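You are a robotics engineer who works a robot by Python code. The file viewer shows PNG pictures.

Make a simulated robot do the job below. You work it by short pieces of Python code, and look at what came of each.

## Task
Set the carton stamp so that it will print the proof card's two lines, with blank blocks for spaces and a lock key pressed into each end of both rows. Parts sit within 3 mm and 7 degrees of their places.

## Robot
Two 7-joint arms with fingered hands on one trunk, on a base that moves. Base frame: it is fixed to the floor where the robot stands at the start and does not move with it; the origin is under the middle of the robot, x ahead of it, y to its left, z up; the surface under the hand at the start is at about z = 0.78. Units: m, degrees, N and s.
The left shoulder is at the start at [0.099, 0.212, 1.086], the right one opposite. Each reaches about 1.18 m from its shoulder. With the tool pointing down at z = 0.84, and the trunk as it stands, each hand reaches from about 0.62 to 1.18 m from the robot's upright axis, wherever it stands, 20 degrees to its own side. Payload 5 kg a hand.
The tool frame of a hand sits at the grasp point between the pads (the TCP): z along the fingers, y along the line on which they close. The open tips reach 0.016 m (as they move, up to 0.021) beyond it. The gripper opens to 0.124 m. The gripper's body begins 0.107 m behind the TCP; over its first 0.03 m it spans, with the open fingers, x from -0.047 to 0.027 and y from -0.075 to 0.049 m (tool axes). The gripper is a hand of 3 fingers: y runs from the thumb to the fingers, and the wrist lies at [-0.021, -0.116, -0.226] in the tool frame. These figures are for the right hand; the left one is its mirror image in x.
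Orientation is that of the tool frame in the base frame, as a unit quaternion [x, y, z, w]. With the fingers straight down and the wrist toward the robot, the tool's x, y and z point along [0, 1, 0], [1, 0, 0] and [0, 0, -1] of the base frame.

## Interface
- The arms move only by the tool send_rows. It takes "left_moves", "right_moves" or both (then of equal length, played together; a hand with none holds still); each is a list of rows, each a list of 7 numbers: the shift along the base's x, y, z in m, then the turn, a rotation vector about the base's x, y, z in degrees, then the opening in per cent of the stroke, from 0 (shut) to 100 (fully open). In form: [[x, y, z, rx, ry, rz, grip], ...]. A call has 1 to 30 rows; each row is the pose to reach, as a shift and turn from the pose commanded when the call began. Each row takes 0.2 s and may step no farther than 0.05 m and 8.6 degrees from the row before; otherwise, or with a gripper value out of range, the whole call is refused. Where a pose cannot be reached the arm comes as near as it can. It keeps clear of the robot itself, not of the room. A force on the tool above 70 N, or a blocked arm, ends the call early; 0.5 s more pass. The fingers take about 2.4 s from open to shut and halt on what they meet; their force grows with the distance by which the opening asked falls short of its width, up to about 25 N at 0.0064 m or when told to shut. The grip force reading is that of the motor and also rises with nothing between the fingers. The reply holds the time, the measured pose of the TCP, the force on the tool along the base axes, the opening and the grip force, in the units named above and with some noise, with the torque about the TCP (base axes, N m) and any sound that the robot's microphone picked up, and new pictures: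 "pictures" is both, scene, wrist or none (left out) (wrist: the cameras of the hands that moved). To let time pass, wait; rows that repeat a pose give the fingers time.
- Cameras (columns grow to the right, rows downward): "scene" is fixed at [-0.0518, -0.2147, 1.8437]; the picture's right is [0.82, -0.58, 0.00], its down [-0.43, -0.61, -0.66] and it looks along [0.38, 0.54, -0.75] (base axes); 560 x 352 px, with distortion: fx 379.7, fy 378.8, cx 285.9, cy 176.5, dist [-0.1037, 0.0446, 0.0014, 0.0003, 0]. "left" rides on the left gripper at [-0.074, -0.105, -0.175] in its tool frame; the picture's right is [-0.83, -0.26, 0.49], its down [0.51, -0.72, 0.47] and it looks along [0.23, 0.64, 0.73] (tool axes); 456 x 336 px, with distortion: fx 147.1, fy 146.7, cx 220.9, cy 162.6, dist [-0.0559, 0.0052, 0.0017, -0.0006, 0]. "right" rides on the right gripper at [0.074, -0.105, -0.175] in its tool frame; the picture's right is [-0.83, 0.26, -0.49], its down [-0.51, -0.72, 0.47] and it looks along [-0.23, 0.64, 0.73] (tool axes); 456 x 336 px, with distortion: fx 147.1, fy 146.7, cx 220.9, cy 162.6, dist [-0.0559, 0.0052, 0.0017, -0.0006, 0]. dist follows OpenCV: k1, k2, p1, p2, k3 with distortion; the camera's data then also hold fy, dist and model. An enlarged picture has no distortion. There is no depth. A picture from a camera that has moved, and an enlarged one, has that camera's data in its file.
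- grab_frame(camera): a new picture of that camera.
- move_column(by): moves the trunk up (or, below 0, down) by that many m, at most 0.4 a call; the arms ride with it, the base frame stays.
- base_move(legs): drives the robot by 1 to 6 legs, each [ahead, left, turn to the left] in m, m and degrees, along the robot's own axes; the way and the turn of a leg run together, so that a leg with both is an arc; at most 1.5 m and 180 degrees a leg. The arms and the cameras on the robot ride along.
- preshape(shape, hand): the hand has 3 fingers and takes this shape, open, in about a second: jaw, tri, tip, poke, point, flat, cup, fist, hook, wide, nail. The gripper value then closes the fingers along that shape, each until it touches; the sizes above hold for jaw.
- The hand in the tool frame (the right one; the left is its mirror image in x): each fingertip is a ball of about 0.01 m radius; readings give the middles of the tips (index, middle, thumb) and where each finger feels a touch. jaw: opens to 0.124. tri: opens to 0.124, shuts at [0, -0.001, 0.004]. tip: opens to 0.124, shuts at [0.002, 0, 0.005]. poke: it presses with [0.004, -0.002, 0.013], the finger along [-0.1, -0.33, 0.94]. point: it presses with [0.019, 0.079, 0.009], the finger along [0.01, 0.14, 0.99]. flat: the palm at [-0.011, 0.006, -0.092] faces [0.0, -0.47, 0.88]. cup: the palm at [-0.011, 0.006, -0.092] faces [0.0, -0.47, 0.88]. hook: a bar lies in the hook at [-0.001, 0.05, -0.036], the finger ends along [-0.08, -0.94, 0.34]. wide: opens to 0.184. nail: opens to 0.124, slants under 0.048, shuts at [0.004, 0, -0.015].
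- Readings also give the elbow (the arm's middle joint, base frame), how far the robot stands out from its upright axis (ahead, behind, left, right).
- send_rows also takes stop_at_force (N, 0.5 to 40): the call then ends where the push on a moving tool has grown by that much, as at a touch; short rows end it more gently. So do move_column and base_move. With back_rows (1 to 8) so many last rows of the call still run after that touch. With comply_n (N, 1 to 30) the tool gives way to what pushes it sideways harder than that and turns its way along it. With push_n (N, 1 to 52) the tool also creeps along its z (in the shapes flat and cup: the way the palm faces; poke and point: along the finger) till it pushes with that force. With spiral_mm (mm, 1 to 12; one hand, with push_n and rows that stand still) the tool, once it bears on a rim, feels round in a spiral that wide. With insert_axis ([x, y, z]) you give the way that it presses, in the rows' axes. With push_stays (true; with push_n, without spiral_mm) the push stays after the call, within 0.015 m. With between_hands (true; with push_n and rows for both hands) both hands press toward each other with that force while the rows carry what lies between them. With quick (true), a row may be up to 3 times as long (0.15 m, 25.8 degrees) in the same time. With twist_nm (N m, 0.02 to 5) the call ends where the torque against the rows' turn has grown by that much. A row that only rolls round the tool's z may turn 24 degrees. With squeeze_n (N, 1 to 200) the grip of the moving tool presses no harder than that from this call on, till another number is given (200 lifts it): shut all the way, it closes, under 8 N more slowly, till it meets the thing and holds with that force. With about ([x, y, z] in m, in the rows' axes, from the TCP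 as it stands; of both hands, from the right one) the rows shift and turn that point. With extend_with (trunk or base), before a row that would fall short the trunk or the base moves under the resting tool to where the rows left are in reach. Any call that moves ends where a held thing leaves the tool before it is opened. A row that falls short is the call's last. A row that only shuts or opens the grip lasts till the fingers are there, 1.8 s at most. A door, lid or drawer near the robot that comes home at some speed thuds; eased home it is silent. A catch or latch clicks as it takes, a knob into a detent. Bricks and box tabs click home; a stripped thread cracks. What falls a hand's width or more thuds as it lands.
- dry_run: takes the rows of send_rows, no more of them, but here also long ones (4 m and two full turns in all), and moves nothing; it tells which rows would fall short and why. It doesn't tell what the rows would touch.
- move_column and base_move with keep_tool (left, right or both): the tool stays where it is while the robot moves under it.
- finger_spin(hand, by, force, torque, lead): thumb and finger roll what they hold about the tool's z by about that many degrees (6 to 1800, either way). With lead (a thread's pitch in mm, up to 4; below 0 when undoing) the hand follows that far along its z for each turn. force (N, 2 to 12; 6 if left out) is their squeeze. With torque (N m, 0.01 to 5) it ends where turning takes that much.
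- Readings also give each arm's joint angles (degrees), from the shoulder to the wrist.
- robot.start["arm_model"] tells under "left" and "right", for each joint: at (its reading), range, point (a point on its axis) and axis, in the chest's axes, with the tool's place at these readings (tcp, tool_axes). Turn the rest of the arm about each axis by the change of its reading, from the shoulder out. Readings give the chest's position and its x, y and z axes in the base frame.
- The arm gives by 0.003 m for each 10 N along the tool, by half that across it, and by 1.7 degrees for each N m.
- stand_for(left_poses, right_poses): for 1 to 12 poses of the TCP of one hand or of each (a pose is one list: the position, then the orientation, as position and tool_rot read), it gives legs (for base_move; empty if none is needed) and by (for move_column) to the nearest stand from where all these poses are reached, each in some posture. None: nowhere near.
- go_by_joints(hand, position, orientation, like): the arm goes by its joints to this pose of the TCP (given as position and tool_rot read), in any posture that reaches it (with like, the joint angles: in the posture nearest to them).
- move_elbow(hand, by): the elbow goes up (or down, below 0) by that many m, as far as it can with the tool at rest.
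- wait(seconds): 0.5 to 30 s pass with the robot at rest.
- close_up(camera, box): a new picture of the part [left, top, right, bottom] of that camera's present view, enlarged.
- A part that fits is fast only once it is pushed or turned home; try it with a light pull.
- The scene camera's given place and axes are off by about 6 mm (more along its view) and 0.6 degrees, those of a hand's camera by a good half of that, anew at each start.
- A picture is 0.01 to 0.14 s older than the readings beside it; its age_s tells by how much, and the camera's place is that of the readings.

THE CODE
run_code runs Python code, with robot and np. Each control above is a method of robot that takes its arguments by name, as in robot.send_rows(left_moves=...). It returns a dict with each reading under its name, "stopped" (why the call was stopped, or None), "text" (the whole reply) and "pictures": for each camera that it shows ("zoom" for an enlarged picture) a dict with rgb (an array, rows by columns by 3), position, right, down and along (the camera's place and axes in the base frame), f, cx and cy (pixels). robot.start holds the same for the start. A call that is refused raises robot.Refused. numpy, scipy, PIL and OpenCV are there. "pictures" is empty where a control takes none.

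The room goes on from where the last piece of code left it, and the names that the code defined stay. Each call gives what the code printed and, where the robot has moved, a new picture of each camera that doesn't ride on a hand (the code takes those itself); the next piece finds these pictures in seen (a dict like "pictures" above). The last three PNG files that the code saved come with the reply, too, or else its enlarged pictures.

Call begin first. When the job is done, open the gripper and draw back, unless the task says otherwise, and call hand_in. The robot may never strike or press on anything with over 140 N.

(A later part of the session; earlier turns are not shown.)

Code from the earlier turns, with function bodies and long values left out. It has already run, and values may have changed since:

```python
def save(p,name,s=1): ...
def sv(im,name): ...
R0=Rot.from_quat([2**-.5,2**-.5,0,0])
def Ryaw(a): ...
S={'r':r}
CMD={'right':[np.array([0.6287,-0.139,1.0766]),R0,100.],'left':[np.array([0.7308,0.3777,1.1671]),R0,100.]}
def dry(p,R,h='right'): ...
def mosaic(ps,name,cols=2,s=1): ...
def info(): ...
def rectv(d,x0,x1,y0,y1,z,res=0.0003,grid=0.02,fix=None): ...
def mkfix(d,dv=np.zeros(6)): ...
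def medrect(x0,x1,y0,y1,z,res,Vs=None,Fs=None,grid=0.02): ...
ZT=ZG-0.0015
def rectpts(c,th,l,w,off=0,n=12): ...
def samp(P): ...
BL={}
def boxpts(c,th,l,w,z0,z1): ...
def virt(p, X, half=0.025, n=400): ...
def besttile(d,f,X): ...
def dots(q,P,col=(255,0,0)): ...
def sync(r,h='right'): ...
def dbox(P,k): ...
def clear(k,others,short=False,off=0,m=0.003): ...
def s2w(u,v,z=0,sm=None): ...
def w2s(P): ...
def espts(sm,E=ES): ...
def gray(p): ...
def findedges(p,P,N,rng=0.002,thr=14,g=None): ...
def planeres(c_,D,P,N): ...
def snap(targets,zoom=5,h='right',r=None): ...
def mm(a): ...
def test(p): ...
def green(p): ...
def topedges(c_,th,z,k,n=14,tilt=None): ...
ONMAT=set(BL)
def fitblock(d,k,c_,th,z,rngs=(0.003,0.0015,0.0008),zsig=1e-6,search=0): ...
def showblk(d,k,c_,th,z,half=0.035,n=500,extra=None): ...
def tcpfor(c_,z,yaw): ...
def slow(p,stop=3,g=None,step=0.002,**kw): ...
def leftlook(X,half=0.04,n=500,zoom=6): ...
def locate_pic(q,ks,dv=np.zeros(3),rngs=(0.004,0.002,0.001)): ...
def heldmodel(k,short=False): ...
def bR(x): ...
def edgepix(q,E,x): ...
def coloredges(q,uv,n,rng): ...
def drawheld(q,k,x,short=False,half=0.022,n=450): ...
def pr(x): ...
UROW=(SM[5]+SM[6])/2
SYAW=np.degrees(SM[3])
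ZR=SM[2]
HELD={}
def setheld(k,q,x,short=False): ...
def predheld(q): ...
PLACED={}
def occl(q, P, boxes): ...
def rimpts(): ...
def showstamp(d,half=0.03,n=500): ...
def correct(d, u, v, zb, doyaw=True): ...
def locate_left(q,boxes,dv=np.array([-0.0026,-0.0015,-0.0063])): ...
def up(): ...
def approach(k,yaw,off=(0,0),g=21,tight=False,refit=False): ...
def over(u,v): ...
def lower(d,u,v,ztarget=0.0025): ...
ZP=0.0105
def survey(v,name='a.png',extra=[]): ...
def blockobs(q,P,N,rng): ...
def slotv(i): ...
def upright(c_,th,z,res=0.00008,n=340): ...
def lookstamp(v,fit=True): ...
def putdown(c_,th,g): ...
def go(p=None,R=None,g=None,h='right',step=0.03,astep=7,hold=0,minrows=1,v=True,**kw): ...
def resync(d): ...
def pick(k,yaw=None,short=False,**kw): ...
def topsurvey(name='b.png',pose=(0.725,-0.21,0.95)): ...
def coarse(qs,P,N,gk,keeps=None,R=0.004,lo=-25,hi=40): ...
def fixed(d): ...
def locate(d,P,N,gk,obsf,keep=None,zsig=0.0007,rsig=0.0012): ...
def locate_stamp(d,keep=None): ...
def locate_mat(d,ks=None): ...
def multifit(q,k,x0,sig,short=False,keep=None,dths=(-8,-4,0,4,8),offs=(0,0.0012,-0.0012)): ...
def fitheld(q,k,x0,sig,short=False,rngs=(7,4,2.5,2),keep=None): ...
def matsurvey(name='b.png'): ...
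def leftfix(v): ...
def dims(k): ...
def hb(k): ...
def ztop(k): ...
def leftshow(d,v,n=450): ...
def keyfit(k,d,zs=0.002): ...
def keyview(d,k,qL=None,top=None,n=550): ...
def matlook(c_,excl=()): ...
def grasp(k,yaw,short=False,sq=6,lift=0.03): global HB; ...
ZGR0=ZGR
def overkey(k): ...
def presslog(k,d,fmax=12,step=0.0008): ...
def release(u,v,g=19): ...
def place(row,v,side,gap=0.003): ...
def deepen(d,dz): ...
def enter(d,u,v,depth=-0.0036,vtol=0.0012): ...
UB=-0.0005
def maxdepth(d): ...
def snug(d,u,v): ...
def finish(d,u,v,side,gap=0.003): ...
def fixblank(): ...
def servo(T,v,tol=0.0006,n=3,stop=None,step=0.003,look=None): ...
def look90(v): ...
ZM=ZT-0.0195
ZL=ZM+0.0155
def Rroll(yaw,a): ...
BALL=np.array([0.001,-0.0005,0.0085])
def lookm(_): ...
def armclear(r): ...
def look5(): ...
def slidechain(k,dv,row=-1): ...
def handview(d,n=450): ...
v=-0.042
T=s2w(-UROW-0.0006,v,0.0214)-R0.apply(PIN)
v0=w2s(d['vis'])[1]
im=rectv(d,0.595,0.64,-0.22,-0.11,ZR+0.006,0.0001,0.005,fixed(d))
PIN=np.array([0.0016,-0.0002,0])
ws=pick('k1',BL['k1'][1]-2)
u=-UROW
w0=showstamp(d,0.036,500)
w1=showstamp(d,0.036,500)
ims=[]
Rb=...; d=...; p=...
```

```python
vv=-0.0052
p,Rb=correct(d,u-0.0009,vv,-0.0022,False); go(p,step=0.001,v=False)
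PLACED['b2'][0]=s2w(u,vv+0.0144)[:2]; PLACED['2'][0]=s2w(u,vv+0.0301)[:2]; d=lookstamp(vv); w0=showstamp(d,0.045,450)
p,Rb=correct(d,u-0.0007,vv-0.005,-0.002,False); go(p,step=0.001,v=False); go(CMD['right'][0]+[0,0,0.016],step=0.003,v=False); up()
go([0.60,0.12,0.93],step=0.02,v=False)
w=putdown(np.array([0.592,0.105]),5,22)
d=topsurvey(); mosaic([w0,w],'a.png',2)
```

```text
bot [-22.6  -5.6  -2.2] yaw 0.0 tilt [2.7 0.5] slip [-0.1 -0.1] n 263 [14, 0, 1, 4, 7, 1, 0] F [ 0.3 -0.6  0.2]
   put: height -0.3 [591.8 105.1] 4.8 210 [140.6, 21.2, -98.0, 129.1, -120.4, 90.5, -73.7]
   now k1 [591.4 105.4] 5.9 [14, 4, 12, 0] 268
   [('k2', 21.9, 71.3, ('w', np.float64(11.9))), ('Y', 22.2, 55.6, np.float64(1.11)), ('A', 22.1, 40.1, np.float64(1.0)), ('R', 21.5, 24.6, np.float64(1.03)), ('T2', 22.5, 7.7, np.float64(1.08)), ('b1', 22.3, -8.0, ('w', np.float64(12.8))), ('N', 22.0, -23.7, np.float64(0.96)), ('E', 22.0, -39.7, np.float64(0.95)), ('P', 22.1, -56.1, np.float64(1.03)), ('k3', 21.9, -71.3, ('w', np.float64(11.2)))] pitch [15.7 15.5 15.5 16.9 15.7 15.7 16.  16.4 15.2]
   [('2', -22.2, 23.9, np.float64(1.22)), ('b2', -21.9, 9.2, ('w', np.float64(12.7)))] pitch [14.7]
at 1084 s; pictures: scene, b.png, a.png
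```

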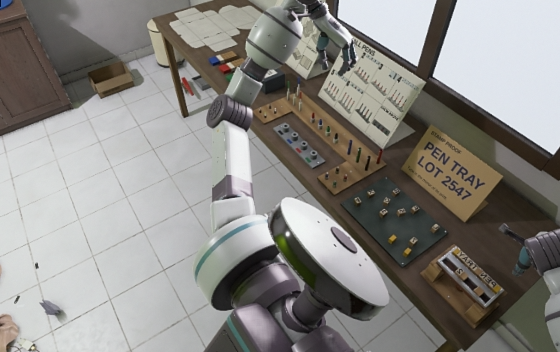

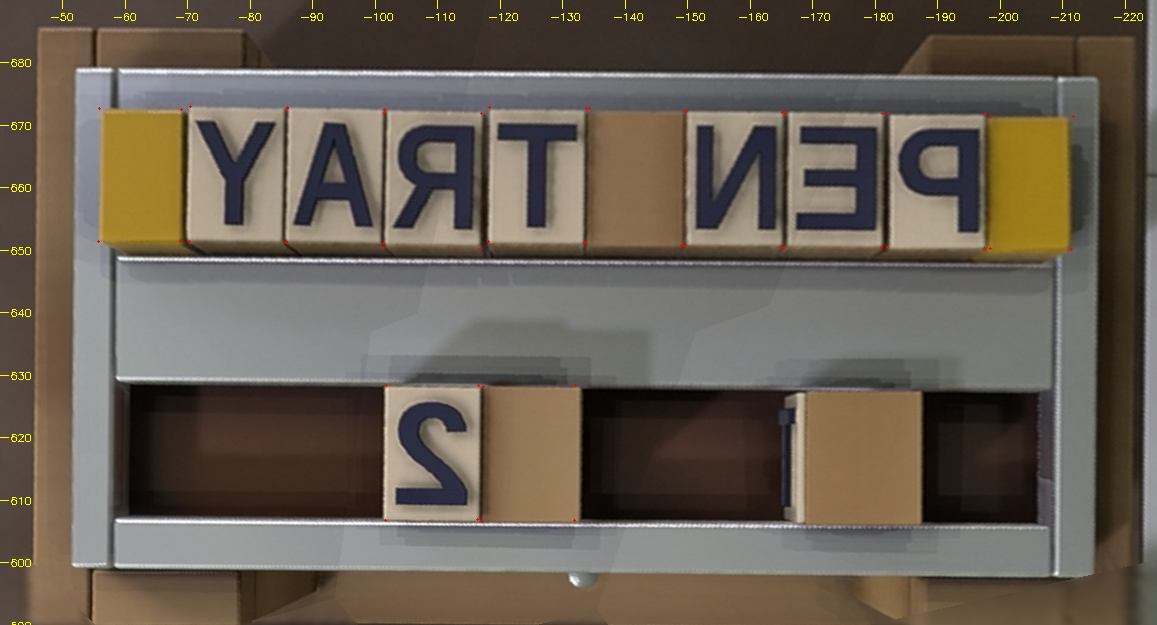

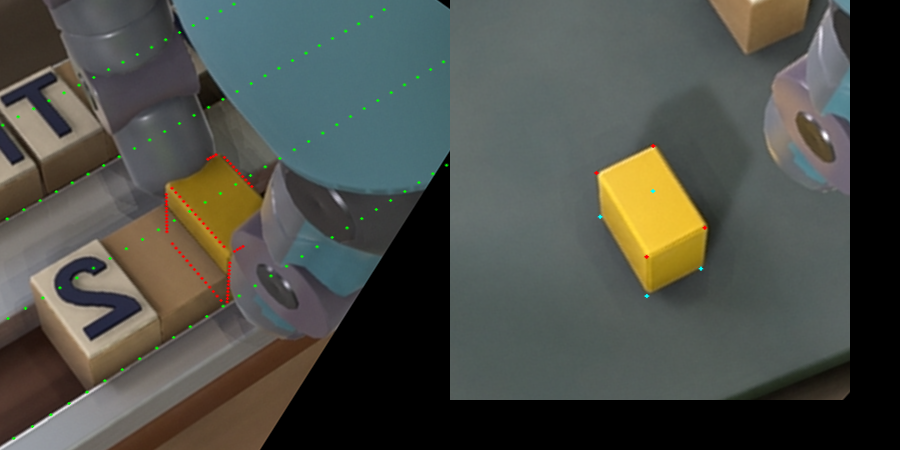

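```python
PLACED['b2'][0]=s2w(-UROW,0.0082)[:2]
def look90(v):
    d=snap([s2w(-0.005,v+0.012,0),s2w(0.0,v+0.07 if v<0 else v-0.05,0)],4.5)
    boxes=[boxpts(c_,th,*dims(kk),ZR,ZR+0.012) for kk,(c_,th) in PLACED.items()]
    locate_stamp(d,lambda q,P:occl(q,P,boxes)); return d
v=-0.0443; yaw=-90+SYAW; T=s2w(-UROW,v,0.0120)-Ryaw(yaw).apply([0.0005,-0.0005,0])
go([T[0],T[1],0.95],Ryaw(-45),g=20,v=False); print(dry([T[0],T[1],0.94],Ryaw(yaw))[:60])
r=go([T[0],T[1],0.94],Ryaw(yaw)); info()
d=servo(T+[0,0,0.024],v,look=look90); d=servo(T+[0,0,0.010],v,look=look90,stop=2,n=2); d=servo(T,v,look=look90,stop=2,n=2,step=0.001)
X=s2w(-UROW,v,0.005); print(d['r']['right_fingertips']); mosaic([virt(besttile(d,fixed(d),X),X,0.045,550),leftlook(X,0.045,550)],'a.png',2)
```

```text
every row is in reach
right fingertips at the last pose, as 
t=1088.6 pos=[0.6194, -0.1787, 0.9418] yaw/tilt=[  0.   -0.2 -90.5] F=[-0.4, 0.0, -0.9] w=0.0222 gf=0.1 stop=None
   j [160.7, 37.4, -109.4, 119.5, -76.8, 115.3, -15.0] elbow [0.4578, -0.4761, 1.2335]
   at [ 2.   0.6 -1.3] 236 [-0.  -0.2  0.2] None
   at [0.4 0.7 0. ] 269 [ 0.1 -0.1 -0.1] None
   at [-0.2 -0.6  0.3] 263 [-0.1  0.5 -0.3] None
   at [ 0.7 -0.2 -0.7] 228 [0.3 0.3 0.4] None
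   at [-0.8  0.3  0.3] 245 [-0.3  0.3 -0.4] None
   at [-0.3  0.  -0. ] 190 [-0.3 -0.2  0. ] None
[[0.0018, 0.022, 0.006], [-0.0125, -0.0057, -0.0574], [-0.0001, -0.0234, 0.0038]]
at 1098 s; pictures: scene, a.png
```

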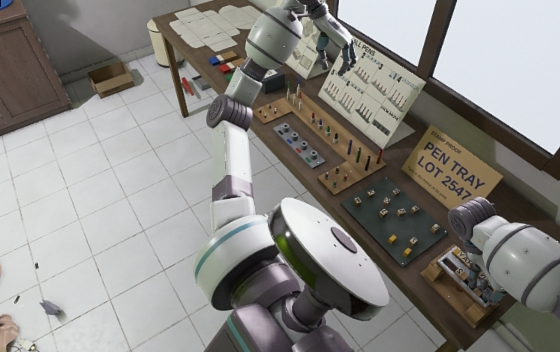

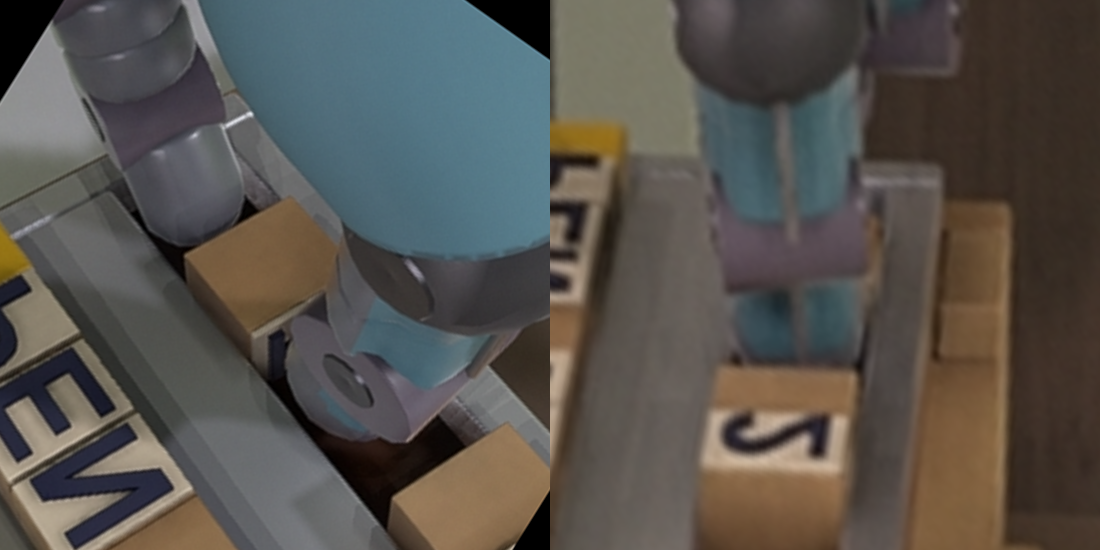

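```python
r=go(g=0,hold=2,squeeze_n=5); print(r['right_fingertips'],r.get('right_touch'))
d=look90(v); resync(d); print(mm(w2s(d['vis']))); w0=virt(besttile(d,fixed(d),X),d['vis']-[0,0,0.01],0.035,550)
r=go(CMD['right'][0]+[0,0,0.006],step=0.002); r=robot.wait(seconds=2); print(r['right_fingertips'],r.get('right_touch'),r['right_width'])
d=look90(v); resync(d); w1=virt(besttile(d,fixed(d),X),d['vis']-[0,0,0.01],0.035,550)
mosaic([w0,w1],'a.png',2)
```

```text
t=1099.9 pos=[0.6175, -0.1786, 0.8862] yaw/tilt=[  0.   -0.2 -90.5] F=[0.09, 0.03, 0.27] w=0.0138 gf=4.6 stop=None
[[0.002, 0.0177, 0.0062], [-0.0121, -0.0048, -0.0678], [0.0006, -0.0204, 0.0042]] [[0.0017, 0.0096, 0.0066], None, [0.0, -0.0126, 0.0033]]
[-22.7 -44.7  12. ]
t=1101.5 pos=[0.6175, -0.1787, 0.892] yaw/tilt=[  0.   -0.2 -90.5] F=[-0.3, 0.2, 1.0] w=0.0138 gf=5.3 stop=None
[[0.002, 0.0177, 0.0062], [-0.0115, -0.0036, -0.0676], [0.0006, -0.0204, 0.0042]] [[0.0019, 0.0103, 0.0064], None, [0.001, -0.0124, 0.0033]] 0.0138
at 1104 s; pictures: scene, a.png
```

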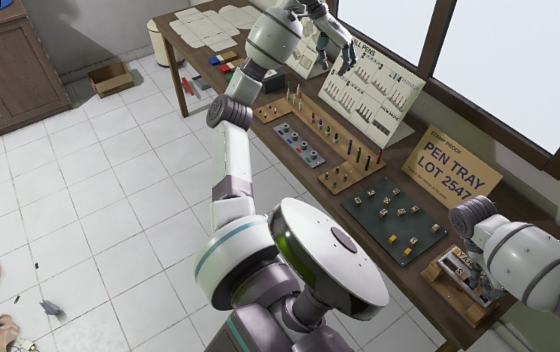

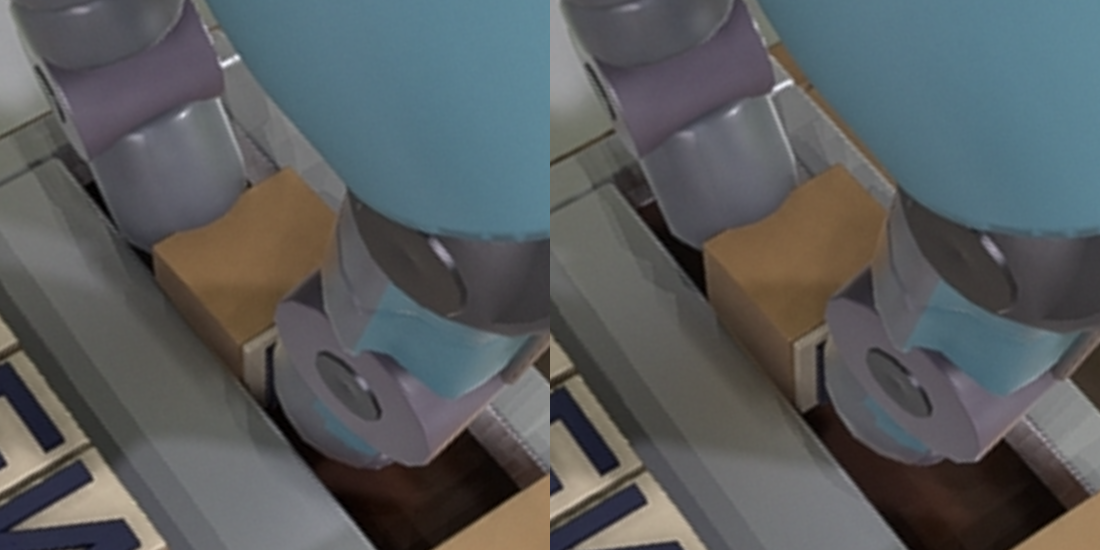

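```python
go(CMD['right'][0]+[0,0,0.022],step=0.004,v=False); go([0.625,-0.17,0.93],step=0.01,v=False)
CT=np.array([0.682,0.105])
r=go([CT[0],CT[1],0.93],Ryaw(-80),step=0.015); r=go([CT[0],CT[1],0.825],step=0.012); info()
d=matlook(CT); resync(d); print(mm(d['vis']),d['nin']); S['bias']=d['tcp']-d['vis']
r=slow([CT[0],CT[1],0.8078],2,step=0.0012); d=matlook(CT); resync(d); print(mm(d['vis']),d['nin'],d['r']['right_mean force'])
if d['vis'][2]>0.8085: slow([CT[0],CT[1],0.8078],2,step=0.0006)
r=go(g=22,hold=3); print(r.get('right_touch'))
go(CMD['right'][0]+[0,0,0.008],step=0.002,v=False); go(CMD['right'][0]+[0,0,0.05],v=False)
go([0.72,0.05,0.88],Ryaw(10),v=False); d=matlook(CT); resync(d); print(d['nin'])
sv(rectv(d,0.652,0.712,0.075,0.135,ZL,0.0001,0.01,fixed(d)),'a.png')
ZGR=ZGR0; PIN=np.array([0.0014,-0.0002,0])
ws=pick('5',BL['5'][1]-2); mosaic(ws,'b.png',2)
```

```text
t=1110.8 pos=[0.6816, 0.1034, 0.9322] yaw/tilt=[ -0.3  -0.1 -80. ] F=[0.8, 0.0, -0.5] w=0.0116 gf=5.2 stop=None
t=1112.9 pos=[0.6834, 0.1042, 0.8267] yaw/tilt=[ -0.2   0.  -80. ] F=[0.2, -0.7, 0.2] w=0.0116 gf=5.0 stop=None
   j [149.7, 2.0, -111.7, 93.6, -78.9, 105.0, -15.9] elbow [0.5596, -0.1948, 1.1956]
[681.9 105.5 826.7] 236
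[681.9 103.9 808. ] 205 [0.3, -0.01, -0.27]
t=1119.4 pos=[0.682, 0.1007, 0.8091] yaw/tilt=[ -0.2   0.  -80. ] F=[0.14, -0.07, 0.11] w=0.0277 gf=0.0 stop=None
None
362
5 hover err [ 0.7 -0.6  0.4] dv [-0.8 -0.   0.1] 335 j [145.3, 8.9, -103.4, 106.8, -110.4, 92.2, -62.1] elb [0.5726, -0.2483, 1.1645]
   down err [-0.7 -0.9  1.1] 256 None [[0.0027, 0.0227, 0.0048], [0.0001, -0.024, 0.0039]]
   down err [ 0.   0.5 -0. ] 248
   held: w 0.0189 5.6 tool [ 0.9 -0.   4.6] dz 0.2 dyaw 2.7 moved [0. 0.] [14, 14, 12, 8, 10, 4, 0] 205
at 1136 s; pictures: scene, a.png, b.png
```

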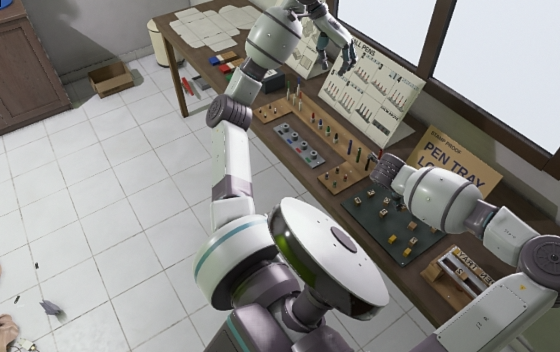

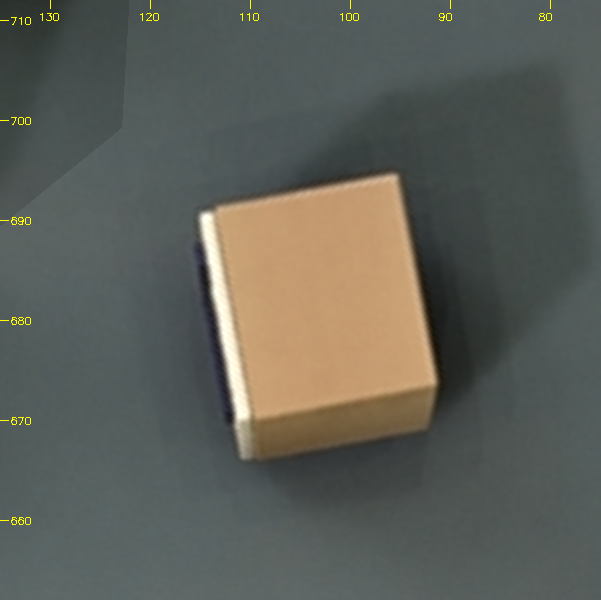

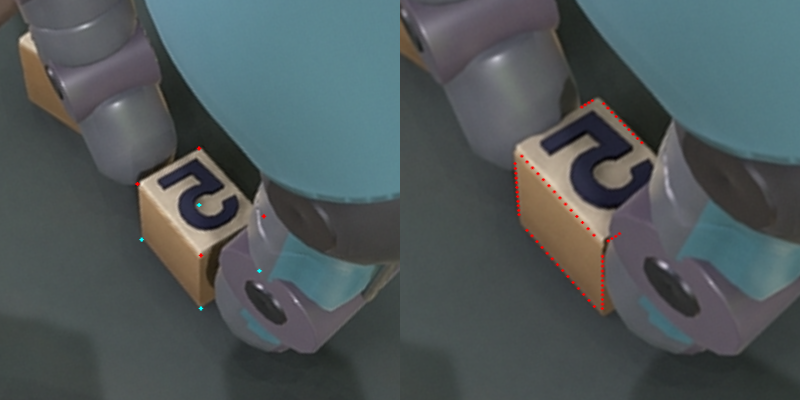

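```python
CT=np.array([0.6823,0.1033]); YT=10.4
def pushto(d,u,v):
    dep=maxdepth(d)+0.0005
    for i in range(4):
        dv=v-d['bot'][1]
        if abs(dv)<0.002: break
        vv=d['bot'][1]+np.clip(dv,-0.008,0.008); F=d['r']['right_mean force']
        p,Rb=correct(d,u-0.0007,vv,dep,False); p0=CMD['right'][0]; p[0]=p0[0]+np.clip(0.5*(p[0]-p0[0])+0.0003*F[0],-0.0007,0.0007)
        if F[2]>1.2: p[2]=p0[2]+0.0003*F[2]+0.0004
        go(p,step=0.001,v=False); d=lookstamp(vv)
    return d
def opencheck(d,u,g=20):
    k=HELD['k']; v=d['bot'][1]; w0=showstamp(d,0.04,450)
    r=go(g=g,hold=3,v=False); HELD.clear(); PLACED[k]=[s2w(u,v)[:2],SYAW]
    d=lookstamp(v); resync(d); z=ZR+ZP+0.0005+ztop(k)-ZT; X=np.r_[PLACED[k][0],z]
    fb=fitblock(d,k,*PLACED[k],z,search=0.004); uv=w2s(np.r_[fb[0],z])
    print('   opened',d['r']['right_fingertips'][::2],d['r'].get('right_touch'),np.round(d['r']['right_mean force'],1),'top at',mm(uv[:2]),round(fb[1]-SYAW,1),fb[3])
    w=virt(besttile(d,fixed(d),X),X,0.04,450); dots(w,boxpts(*PLACED[k],*dims(k),0,z)[4:])
    return [w0,w],abs(uv[0]-u)<0.0015 and abs(uv[1]-v)<0.002
def liftoff():
    go(CMD['right'][0]+[0,0,0.006],step=0.0015,v=False); go(CMD['right'][0]+[0,0,0.018],step=0.006,v=False)
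def bring(v,v0):
    u=-UROW; S['sb']=np.zeros(3); d=over(u,v0); resync(d); S['sb']=np.zeros(3); S['d']=d
    assert abs(d['x'][4])<4 and abs(d['x'][5])<4 and d['e'][0][0]+d['e'][1][0]>=18 and d['e'][2][0]>=6 and d['nin']>150
    d=lower(d,u,v0); d=enter(d,u,v0,maxdepth(d)); 
    if abs(d['bot'][1]-v)>0.005: d=pushto(d,u,v)
    d=snug(d,u,v); assert d['bot'][2]<-0.0014; return d
u=-UROW; d=bring(0.0238,0.0432)
PLACED['2'][0]=s2w(u,0.008)[:2]; PLACED['b2'][0]=s2w(u,-0.0078)[:2]
ws,ok=opencheck(d,u); print(ok); mosaic(ws+[leftlook(s2w(u,0.024,0.008),0.04,450)],'a.png',3)
```

```text
bot [-23.   44.5  16.9] yaw -1.1 tilt [ 0.2 -0.1] slip [-0.1  0.3] n 291 [14, 14, 12, 12, 10, 4, 0] F [-0.3  0.3  0.2]
  bot [-22.5  42.9  17.1] yaw -0.4 tilt [0.3 0.1] slip [-0.1 -0. ] n 316 [14, 14, 12, 11, 10, 4, 0] F [-0.3 -0.2 -0.1]
  bot [-22.   42.9   2.7] yaw -0.3 tilt [0.4 0.2] slip [-0.1 -0. ] n 276 [14, 14, 12, 11, 9, 4, 0] F [ 0.1 -0.2 -0.8]
  bot [-21.7  42.8  -2.3] yaw -0.3 tilt [-0.2  0.2] slip [0.  0.1] n 295 [14, 0, 11, 10, 10, 4, 0] F [ 0.1 -0.  -0.3]
  bot [-22.1  35.5  -2.5] yaw -0.3 tilt [-0.   0.1] slip [0.1 0.1] n 267 [14, 0, 11, 10, 9, 4, 0] F [ 0.2  0.1 -0.1]
  bot [-21.8  27.2  -3.5] yaw -0.2 tilt [0.8 0. ] slip [0.2 0. ] n 226 [14, 0, 10, 10, 10, 4, 0] F [0.4 0.1 0. ]
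  bot [-22.   24.2  -2.6] yaw -0.2 tilt [ 1.1 -0.2] slip [0.3 0.1] n 247 [14, 0, 11, 11, 9, 4, 0] F [ 1.9  0.4 -0.3]
   opened [[0.0017, 0.0217, 0.0046], [0.001, -0.0224, 0.0029]] None [-0.1 -0.5 -0.1] top at [-22.6  25.1] -0.5 [28, 3, 26, 20]
True
at 1157 s; pictures: scene, a.png
```

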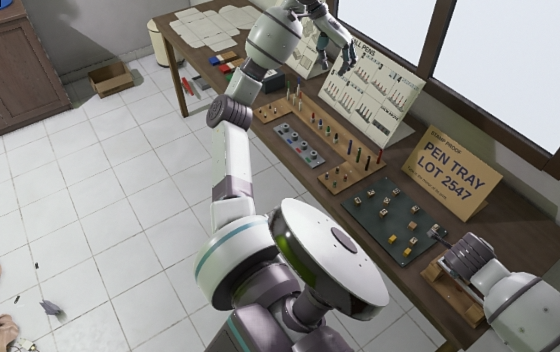

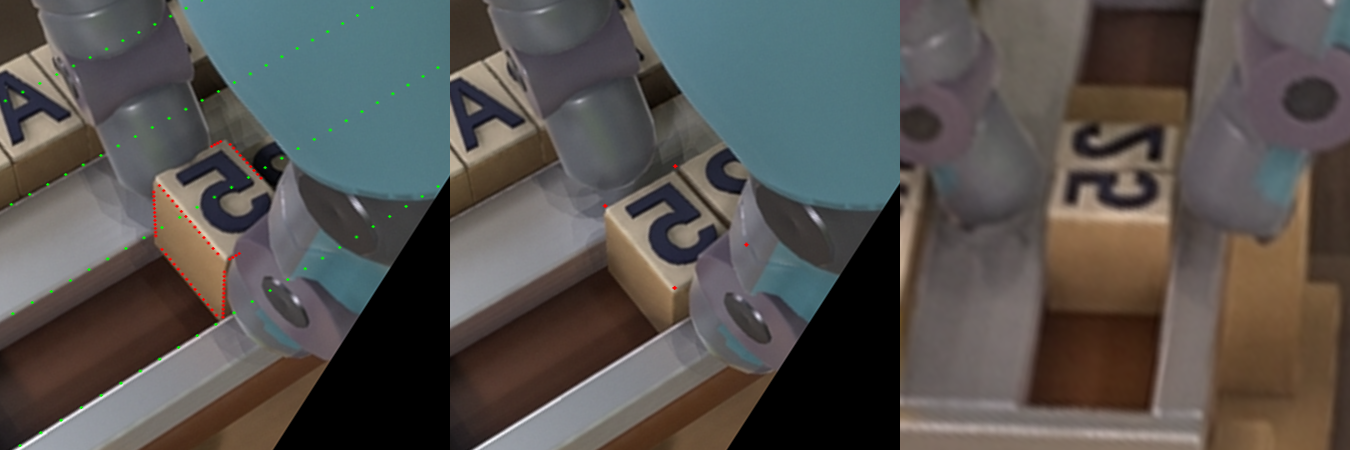

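```python
liftoff(); d=topsurvey()
C5=CT; Y5=YT; n5=np.array([-np.sin(np.radians(Y5)),np.cos(np.radians(Y5))])
PP=np.r_[C5+0.0040*n5,ZM+0.0118]; Ra=Rroll(Y5-1.5,-45); T=PP-Ra.apply(BALL)
go([T[0],T[1],0.95],Ryaw(Y5),g=23,v=False)
go(T+[0,0,0.07],Rroll(Y5-1.5,-20),v=False); r=go(T+[0,0,0.06],Ra); info(); print(armclear(r))
def lookm(_):
    d=snap([np.r_[C5,ZT],np.r_[BL['O'][0],ZT],np.r_[BL['3'][0],ZT]],3.5); locate_mat(d); return d
d=servo(T+[0,0,0.028],0,look=lookm,n=2,tol=0.001)
d=servo(T+[0,0,0.006],0,look=lookm,n=1,stop=2,step=0.003); d=servo(T,0,look=lookm,n=2,stop=2,step=0.0012,tol=0.0008); info(); print(mm(d['avg']-T))
X=np.r_[C5,ZM+0.008]; w=virt(fixed(d)(d['z'][0]),X,0.04,550); dots(w,boxpts(C5,Y5,0.0215,0.0203,ZM,ZL)); dots(w,[PP+s*0.0107*np.r_[n5[1],-n5[0],0] for s in(1,-1)],(0,255,0)); save(w,'a.png')
```

```text
[('k2', 21.9, 71.3, ('w', np.float64(12.0))), ('Y', 22.2, 55.6, np.float64(1.11)), ('A', 22.0, 40.1, np.float64(0.99)), ('R', 21.5, 24.6, np.float64(1.04)), ('T2', 22.5, 7.7, np.float64(1.07)), ('b1', 22.3, -8.0, ('w', np.float64(13.2))), ('N', 22.1, -23.6, np.float64(0.97)), ('E', 22.1, -39.6, np.float64(0.96)), ('P', 22.0, -56.1, np.float64(1.04)), ('k3', 21.9, -71.3, ('w', np.float64(11.0)))] pitch [15.7 15.5 15.5 16.9 15.7 15.6 16.  16.5 15.2]
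   [('5', -22.0, 25.2, np.float64(1.11)), ('2', -21.9, 8.3, np.float64(1.19)), ('b2', -21.9, -7.8, ('w', np.float64(12.4)))] pitch [16.9 16.1]
t=1167.1 pos=[0.6842, 0.112, 0.8667] yaw/tilt=[-45.   -3.6   8.5] F=[-0.4, 0.1, -0.2] w=0.0293 gf=0.1 stop=None
   j [152.5, -0.8, -110.9, 103.8, -110.8, 104.2, -105.0] elbow [0.5522, -0.1688, 1.2133]
(np.float64(0.254), array([0.547, 0.237, 1.041]))
   at [ 3.9 -0.9  0.5] 287 [-0.1  0.3 -0.1] None
   at [-0.4  1.   1.1] 260 [ 0.   0.1 -0.2] None
   at [-0.4 -0.3 -0.6] 157 [-0.1 -0.1  0. ] None
   at [ 0.  -0.4 -0.7] 147 [-0.2 -0.   0.1] None
   j [147.1, -1.9, -113.8, 103.8, -114.9, 103.9, -101.4] elbow [0.5666, -0.1631, 1.1764]
[-1.  -2.  -0.4]
at 1174 s; pictures: scene, b.png, a.png
```

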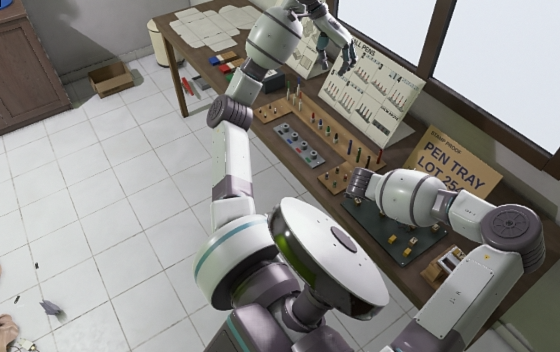

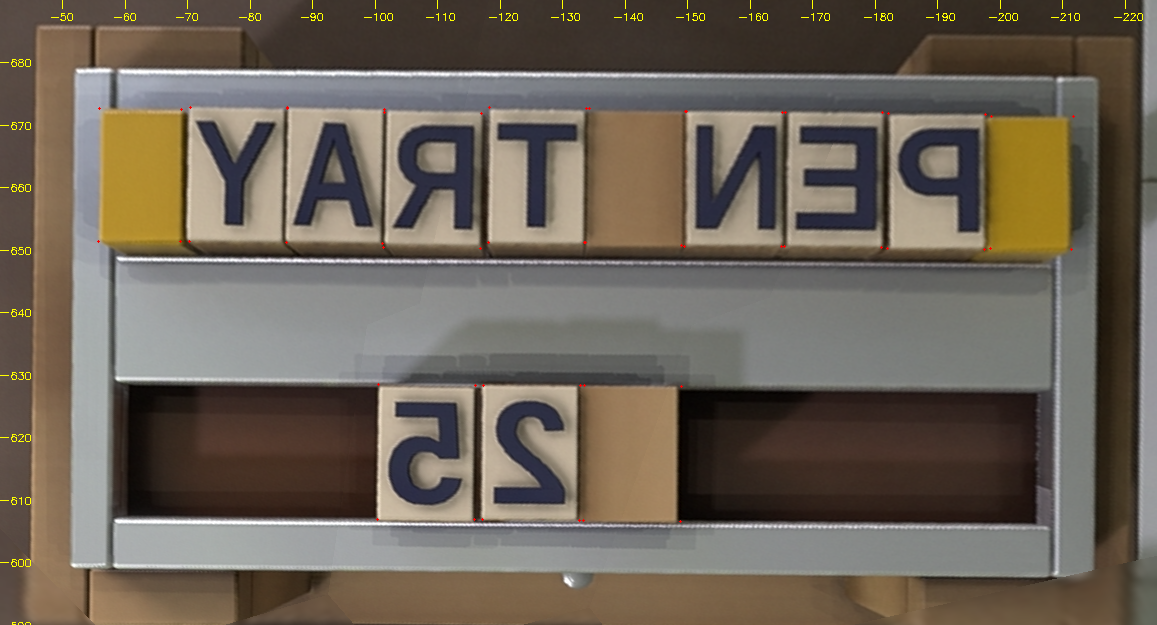

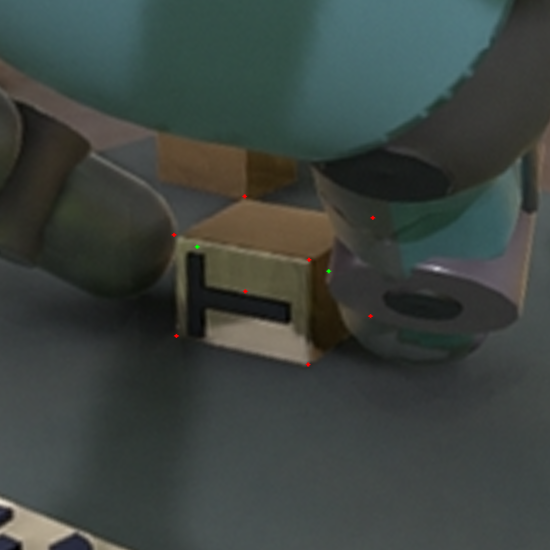

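```python
r=go(g=0,hold=3,squeeze_n=6); print(r['right_fingertips'],r.get('right_touch'))
d=lookm(0); resync(d); REL=Ra.inv().apply(np.r_[C5,ZM+0.00775]-d['vis']); print('block centre in tool',mm(REL))
r=go(CMD['right'][0]+[0,0,0.012],step=0.002,v=False); assert r['right_width']>0.01
CB=np.array([0.690,0.163])
for c_,yw,a,z in [(CT,Y5,-45,0.04),(CT,Y5,-20,0.04),(CB,0,0,0.04),(CB,-20,0,0.04),(CB,-20,15,0.035),(CB,-20,30,0.03),(CB,-20,38,0.028),(CB,-20,45,0.028)]:
    Rb=Rroll(yw,a); r=go(np.r_[c_,ZM+z]-Rb.apply(REL),Rb,astep=4,step=0.006,v=False); print(yw,a,armclear(r),r['right_width'],r['right_elbow'],r['right_joint angles'][4:])
    assert r['right_width']>0.01
    if r['right_elbow'][2]<1.09: r=robot.move_elbow(hand='right',by=1.13-r['right_elbow'][2]); print('  elbow',r['right_elbow'])
    assert armclear(r)[0]>0.10
d=look5(); X=np.r_[CB,ZM+0.028]; mosaic([virt(fixed(d)(d['z'][0]),X,0.04,500),leftlook(X,0.04,500)],'a.png',2)
```

```text
t=1175.9 pos=[0.6803, 0.1108, 0.8064] yaw/tilt=[-44.9  -3.6   8.7] F=[0.17, 0.24, 0.34] w=0.0189 gf=6.2 stop=None
[[0.0016, 0.0179, 0.0055], [-0.0134, -0.0047, -0.0678], [0.0001, -0.0196, 0.0027]] [[0.0017, 0.0103, 0.0054], None, [0.0015, -0.0107, 0.0022]]
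block centre in tool [ 1.  -0.4 13.3]
10.4 -45 (np.float64(0.23), array([0.539, 0.233, 1.012])) 0.0185 [0.5646, -0.1702, 1.1951] [-113.9, 103.9, -103.7]
10.4 -20 (np.float64(0.215), array([0.556, 0.141, 1.06 ])) 0.0175 [0.5658, -0.2884, 1.1698] [-116.5, 90.8, -96.3]
0 0 (np.float64(0.204), array([0.573, 0.138, 1.067])) 0.0175 [0.5736, -0.2993, 1.1275] [-118.3, 85.6, -81.0]
-20 0 (np.float64(0.21), array([0.572, 0.181, 1.066])) 0.0175 [0.5781, -0.2589, 1.1292] [-114.0, 97.6, -64.4]
-20 15 (np.float64(0.18), array([0.552, 0.124, 1.046])) 0.0175 [0.5741, -0.3157, 1.0987] [-124.1, 89.9, -54.9]
-20 30 (np.float64(0.147), array([0.533, 0.072, 1.014])) 0.0175 [0.5622, -0.3653, 1.0617] [-137.0, 82.2, -45.0]
  elbow [0.5611, -0.3548, 1.1234]
-20 38 (np.float64(0.135), array([0.524, 0.048, 0.99 ])) 0.0174 [0.557, -0.3809, 1.096] [-142.4, 73.8, -33.2]
-20 45 (np.float64(0.115), array([0.516, 0.028, 0.967])) 0.0174 [0.5489, -0.4038, 1.0647] [-151.1, 71.6, -28.3]
  elbow [0.5496, -0.384, 1.1298]
at 1192 s; pictures: scene, a.png
```

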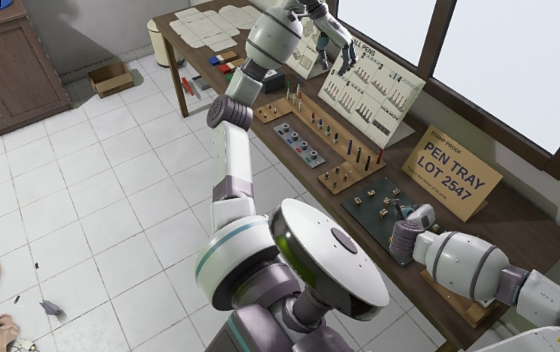

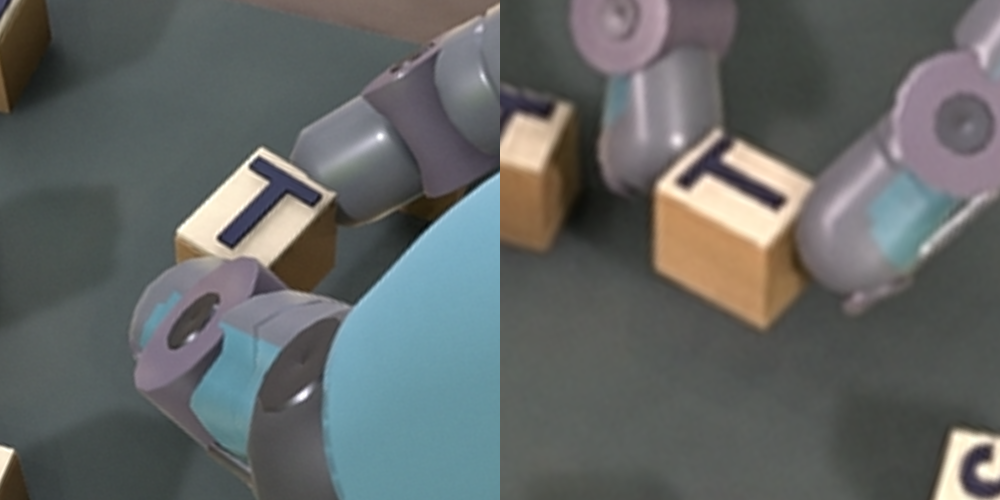

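```python
S['bias']=d['tcp']-d['vis']
r=slow(np.r_[CB,ZM+0.0102+0.004]-Rb.apply(REL),2,step=0.002); print(armclear(r),r['right_elbow']); assert armclear(r)[0]>0.095
d=look5(); S['bias']=d['tcp']-d['vis']
r=slow(np.r_[CB,ZM+0.0102-0.0025]-Rb.apply(REL),1.5,step=0.0007); print(armclear(r),r.get('right_touch'))
d=look5(); print(mm(d['vis']+Rb.apply(REL)-np.r_[CB,ZM+0.0102]),d['r']['right_mean force'])
r=go(g=25,hold=3); print(r.get('right_touch'))
go(CMD['right'][0]+[0,0,0.012],step=0.003,v=False); r=go(CMD['right'][0]+[0,0,0.05],step=0.01,v=False); print(armclear(r))
r=go([0.69,0.15,0.90],Rroll(-10,20),v=False); r=go([0.69,0.15,0.93],Ryaw(0),v=False); info()
BL['T1']=[CB.copy(),-18.]; ONMAT.add('T1'); matsurvey('a.png'); print(BL['T1'])
```

```text
(np.float64(0.11), array([0.519, 0.031, 0.955])) [0.5511, -0.3796, 1.1217]
   STOP stopped in row 8 (right hand): the force on the tool changed [0.7, -0.5, 0.7] [[0.0025, 0.0108, 0.0049], None, [0.0011, -0.0106, 0.003]]
(np.float64(0.108), array([0.519, 0.031, 0.952])) [[0.0025, 0.0108, 0.0049], None, [0.0011, -0.0106, 0.003]]
[ 0.4  0.3 -0.4] [-0.13, -0.31, 0.16]
t=1199.3 pos=[0.6877, 0.1554, 0.8071] yaw/tilt=[ 44.3  -7.9 -18.9] F=[0.18, -0.09, 0.27] w=0.0300 gf=0.1 stop=None
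None
(np.float64(0.157), array([0.521, 0.033, 1.013]))
   j [152.7, 15.8, -99.4, 109.8, -106.6, 82.2, -83.9] elbow [0.545, -0.3099, 1.2167]
940 {'3': ([0.0, 0.0], -0.0, True), '4': ([0.0, -0.2], -0.0, False), '7': ([-0.1, -0.0], 0.4, True), 'B': ([-0.0, 0.0], 0.1, True), 'F': ([1.0, 0.1], 2.0, True), 'K': ([0.0, 0.0], -0.3, True), 'L': ([0.0, -0.0], 0.1, True), 'O': ([-0.1, -0.0], 0.3, True), 'T1': ([2.3, 1.3], -1.9, True), 'k1': ([-0.0, 0.1], 0.5, True), 'k4': ([-0.2, -0.1], -0.2, True)}
[array([0.69229671, 0.16434319]), np.float64(-19.923798529613897)]
at 1206 s; pictures: scene, a.png
```

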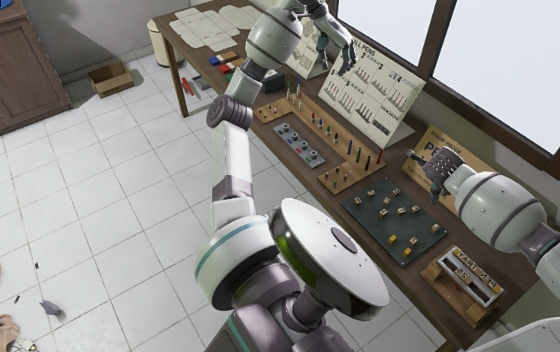

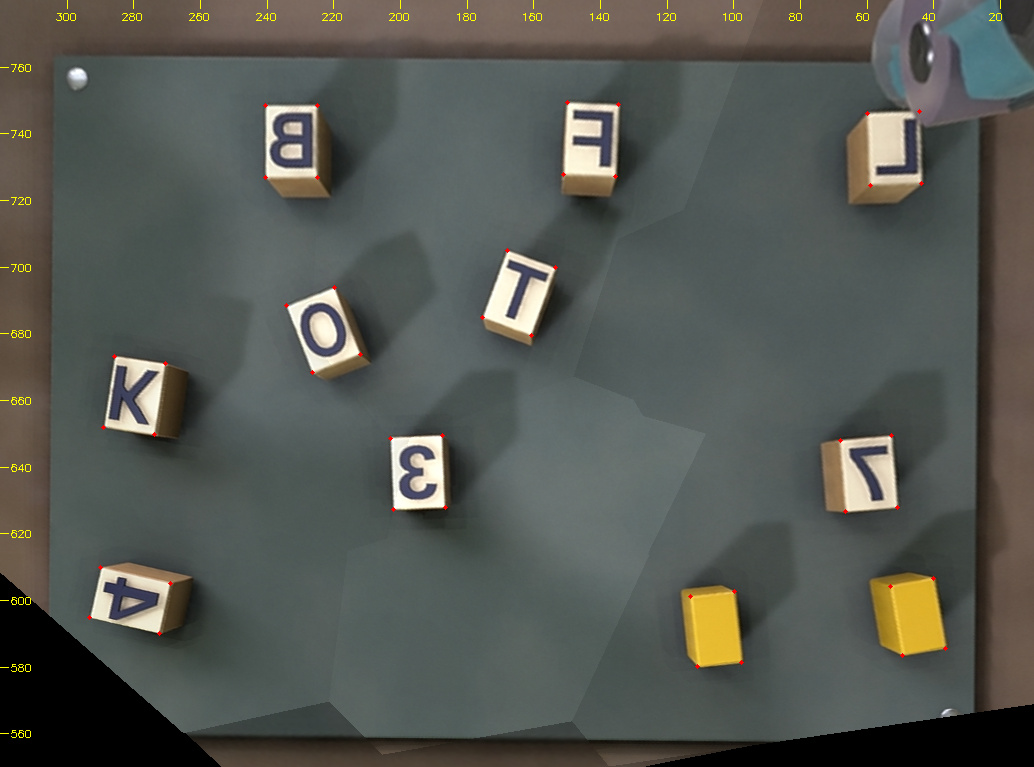

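```python
def setblock(k,v,v0,g=21):
    ws=pick(k,BL[k][1]-2,g=g); d=bring(v,v0); w,ok=opencheck(d,-UROW); print('seated',ok)
    mosaic(ws[1:]+w,'a.png',3)
    if ok: liftoff(); topsurvey(); fixblank()
    return ok
setblock('T1',-0.0237,-0.0272)
```

```text
T1 hover err [ 0.2 -0.3  3.2] dv [-0.3 -0.7  0.7] 448 j [147.1, 7.7, -104.6, 105.7, -108.1, 91.7, -60.6] elb [0.568, -0.238, 1.1771]
   down err [-0.5 -1.  -1.5] 343 None [[0.0015, 0.0221, 0.0048], [-0.0002, -0.0243, 0.0024]]
   down err [ 0.1  0.3 -0.6] 356
   held: w 0.0132 6.1 tool [ 1.3 -2.   3.8] dz 0.1 dyaw 4.3 moved [-1.7  0.8] [14, 14, 12, 2, 7, 4, 0] 286
  bot [-23.3 -24.1  18.8] yaw -0.6 tilt [0.2 0.1] slip [-0.   0.7] n 247 [13, 14, 12, 2, 6, 4, 0] F [0.6 0.3 0.5]
  bot [-23.5 -27.7  18.5] yaw -0.2 tilt [0.2 0.2] slip [-0.1  0.2] n 245 [13, 14, 12, 4, 6, 4, 0] F [ 0.2 -0.1  0.3]
  bot [-22.7 -26.4   3.6] yaw -0.1 tilt [-0.4  0.2] slip [-0.1  0.2] n 233 [13, 1, 11, 1, 7, 2, 0] F [ 0.1 -0.  -0.2]
   STOP stopped in row 7 (right hand): the force on the tool changed [0.8, -0.2, -0.7] [[0.0025, 0.009, 0.0057], None, [0.0019, -0.0134, 0.0031]]
  bot [-22.9 -27.3  -2.5] yaw 0.1 tilt [-0.4  0.2] slip [0.1 0.7] n 228 [13, 0, 9, 0, 7, 1, 0] F [0.8 0.4 0.4]
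  bot [-21.8 -22.5  -2.8] yaw -0.1 tilt [-0.1  0.2] slip [0.  0.8] n 232 [13, 0, 0, 0, 7, 4, 0] F [ 0.4  0.2 -0. ]
  bot [-21.8 -23.9  -2.5] yaw 0.2 tilt [-0.2  0.2] slip [0.1 0.8] n 230 [13, 0, 2, 2, 7, 4, 0] F [-0.1  0.2  0.1]
   opened [[0.002, 0.0207, 0.0059], [0.0008, -0.0214, 0.0026]] [[0.0038, 0.0317, 0.0053], None, None] [-2.6  0.2  1.3] top at [-20.8 -24.4] 0.7 [18, 0, 11, 5]
seated True
   [('k2', 21.9, 71.4, ('w', np.float64(11.9))), ('Y', 22.2, 55.7, np.float64(1.13)), ('A', 22.0, 40.2, np.float64(1.01)), ('R', 21.5, 24.7, np.float64(1.04)), ('T2', 22.4, 7.7, np.float64(1.09)), ('b1', 22.3, -8.0, ('w', np.float64(13.2))), ('N', 22.1, -23.8, np.float64(0.97)), ('E', 22.1, -39.7, np.float64(0.96)), ('P', 22.1, -56.1, np.float64(1.04)), ('k3', 21.9, -71.3, ('w', np.float64(11.1)))] pitch [15.7 15.5 15.5 17.  15.7 15.8 15.9 16.4 15.2]
   [('5', -22.0, 25.2, np.float64(1.11)), ('2', -21.9, 9.0, np.float64(1.21)), ('b2', -21.9, -7.8, ('w', np.float64(12.5))), ('T1', -21.9, -24.5, np.float64(1.11))] pitch [16.2 16.8 16.7]
at 1239 s; pictures: scene, a.png, b.png
```

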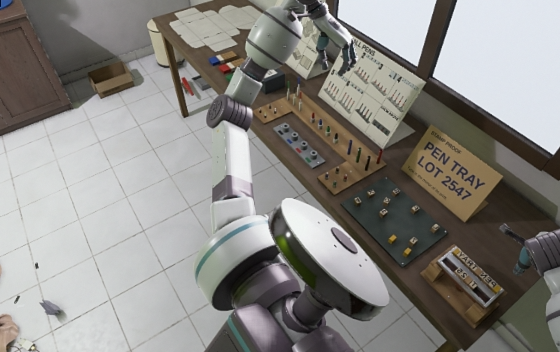

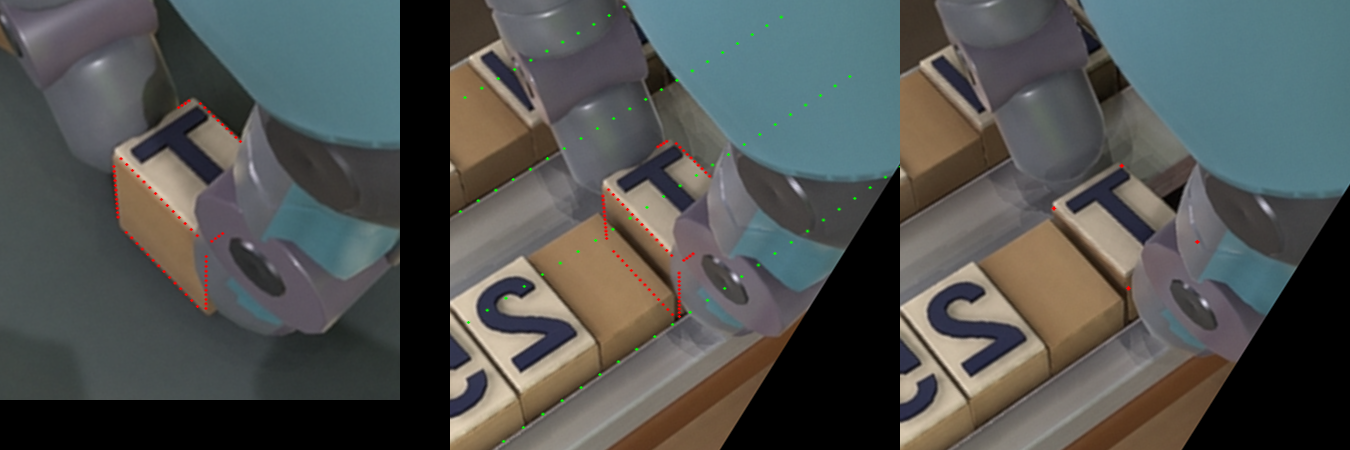

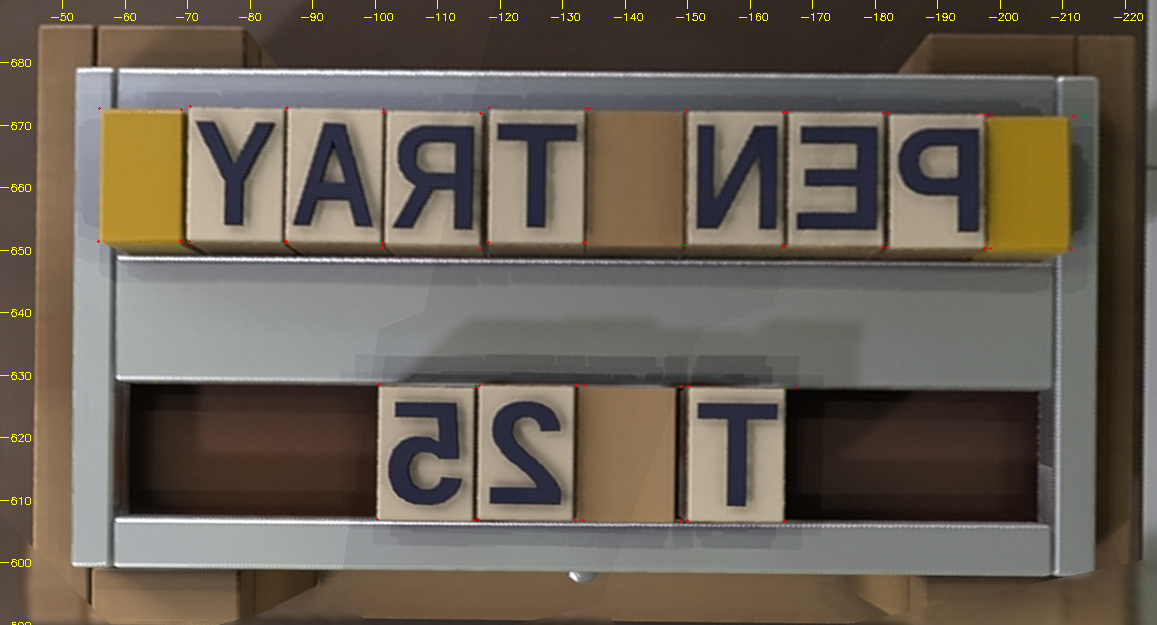

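```python
print({k:(np.round(BL[k][0]*1000,1),round(BL[k][1],1)) for k in ONMAT})
topsurvey()
```

```text
{'7': (array([638. ,  59.5]), np.float64(4.6)), 'L': (array([735.6,  51.7]), np.float64(1.9)), '3': (array([638.3, 194.8]), np.float64(2.4)), 'B': (array([737.7, 232.7]), np.float64(-0.0)), '4': (array([600. , 281.1]), np.float64(-102.8)), 'O': (array([681.1, 223.1]), np.float64(21.2)), 'k4': (array([595. ,  44.8]), np.float64(9.9)), 'K': (array([661.5, 279.8]), np.float64(-8.6)), 'F': (array([738.3, 142.7]), np.float64(-2.6)), 'k1': (array([591.4, 105.4]), np.float64(5.9))}
   [('k2', 21.9, 71.3, ('w', np.float64(11.9))), ('Y', 22.2, 55.7, np.float64(1.12)), ('A', 22.0, 40.2, np.float64(1.0)), ('R', 21.4, 24.7, np.float64(1.03)), ('T2', 22.4, 7.8, np.float64(1.08)), ('b1', 22.3, -8.0, ('w', np.float64(13.3))), ('N', 22.1, -23.7, np.float64(0.96)), ('E', 22.1, -39.7, np.float64(0.96)), ('P', 22.0, -56.1, np.float64(1.04)), ('k3', 21.9, -71.3, ('w', np.float64(11.1)))] pitch [15.6 15.5 15.5 16.9 15.8 15.7 16.  16.4 15.2]
   [('5', -22.1, 25.2, np.float64(1.11)), ('2', -22.0, 9.0, np.float64(1.2)), ('b2', -21.9, -7.8, ('w', np.float64(12.5))), ('T1', -21.9, -24.3, np.float64(1.11))] pitch [16.2 16.8 16.5]
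at 1240 s; pictures: scene, b.png
```

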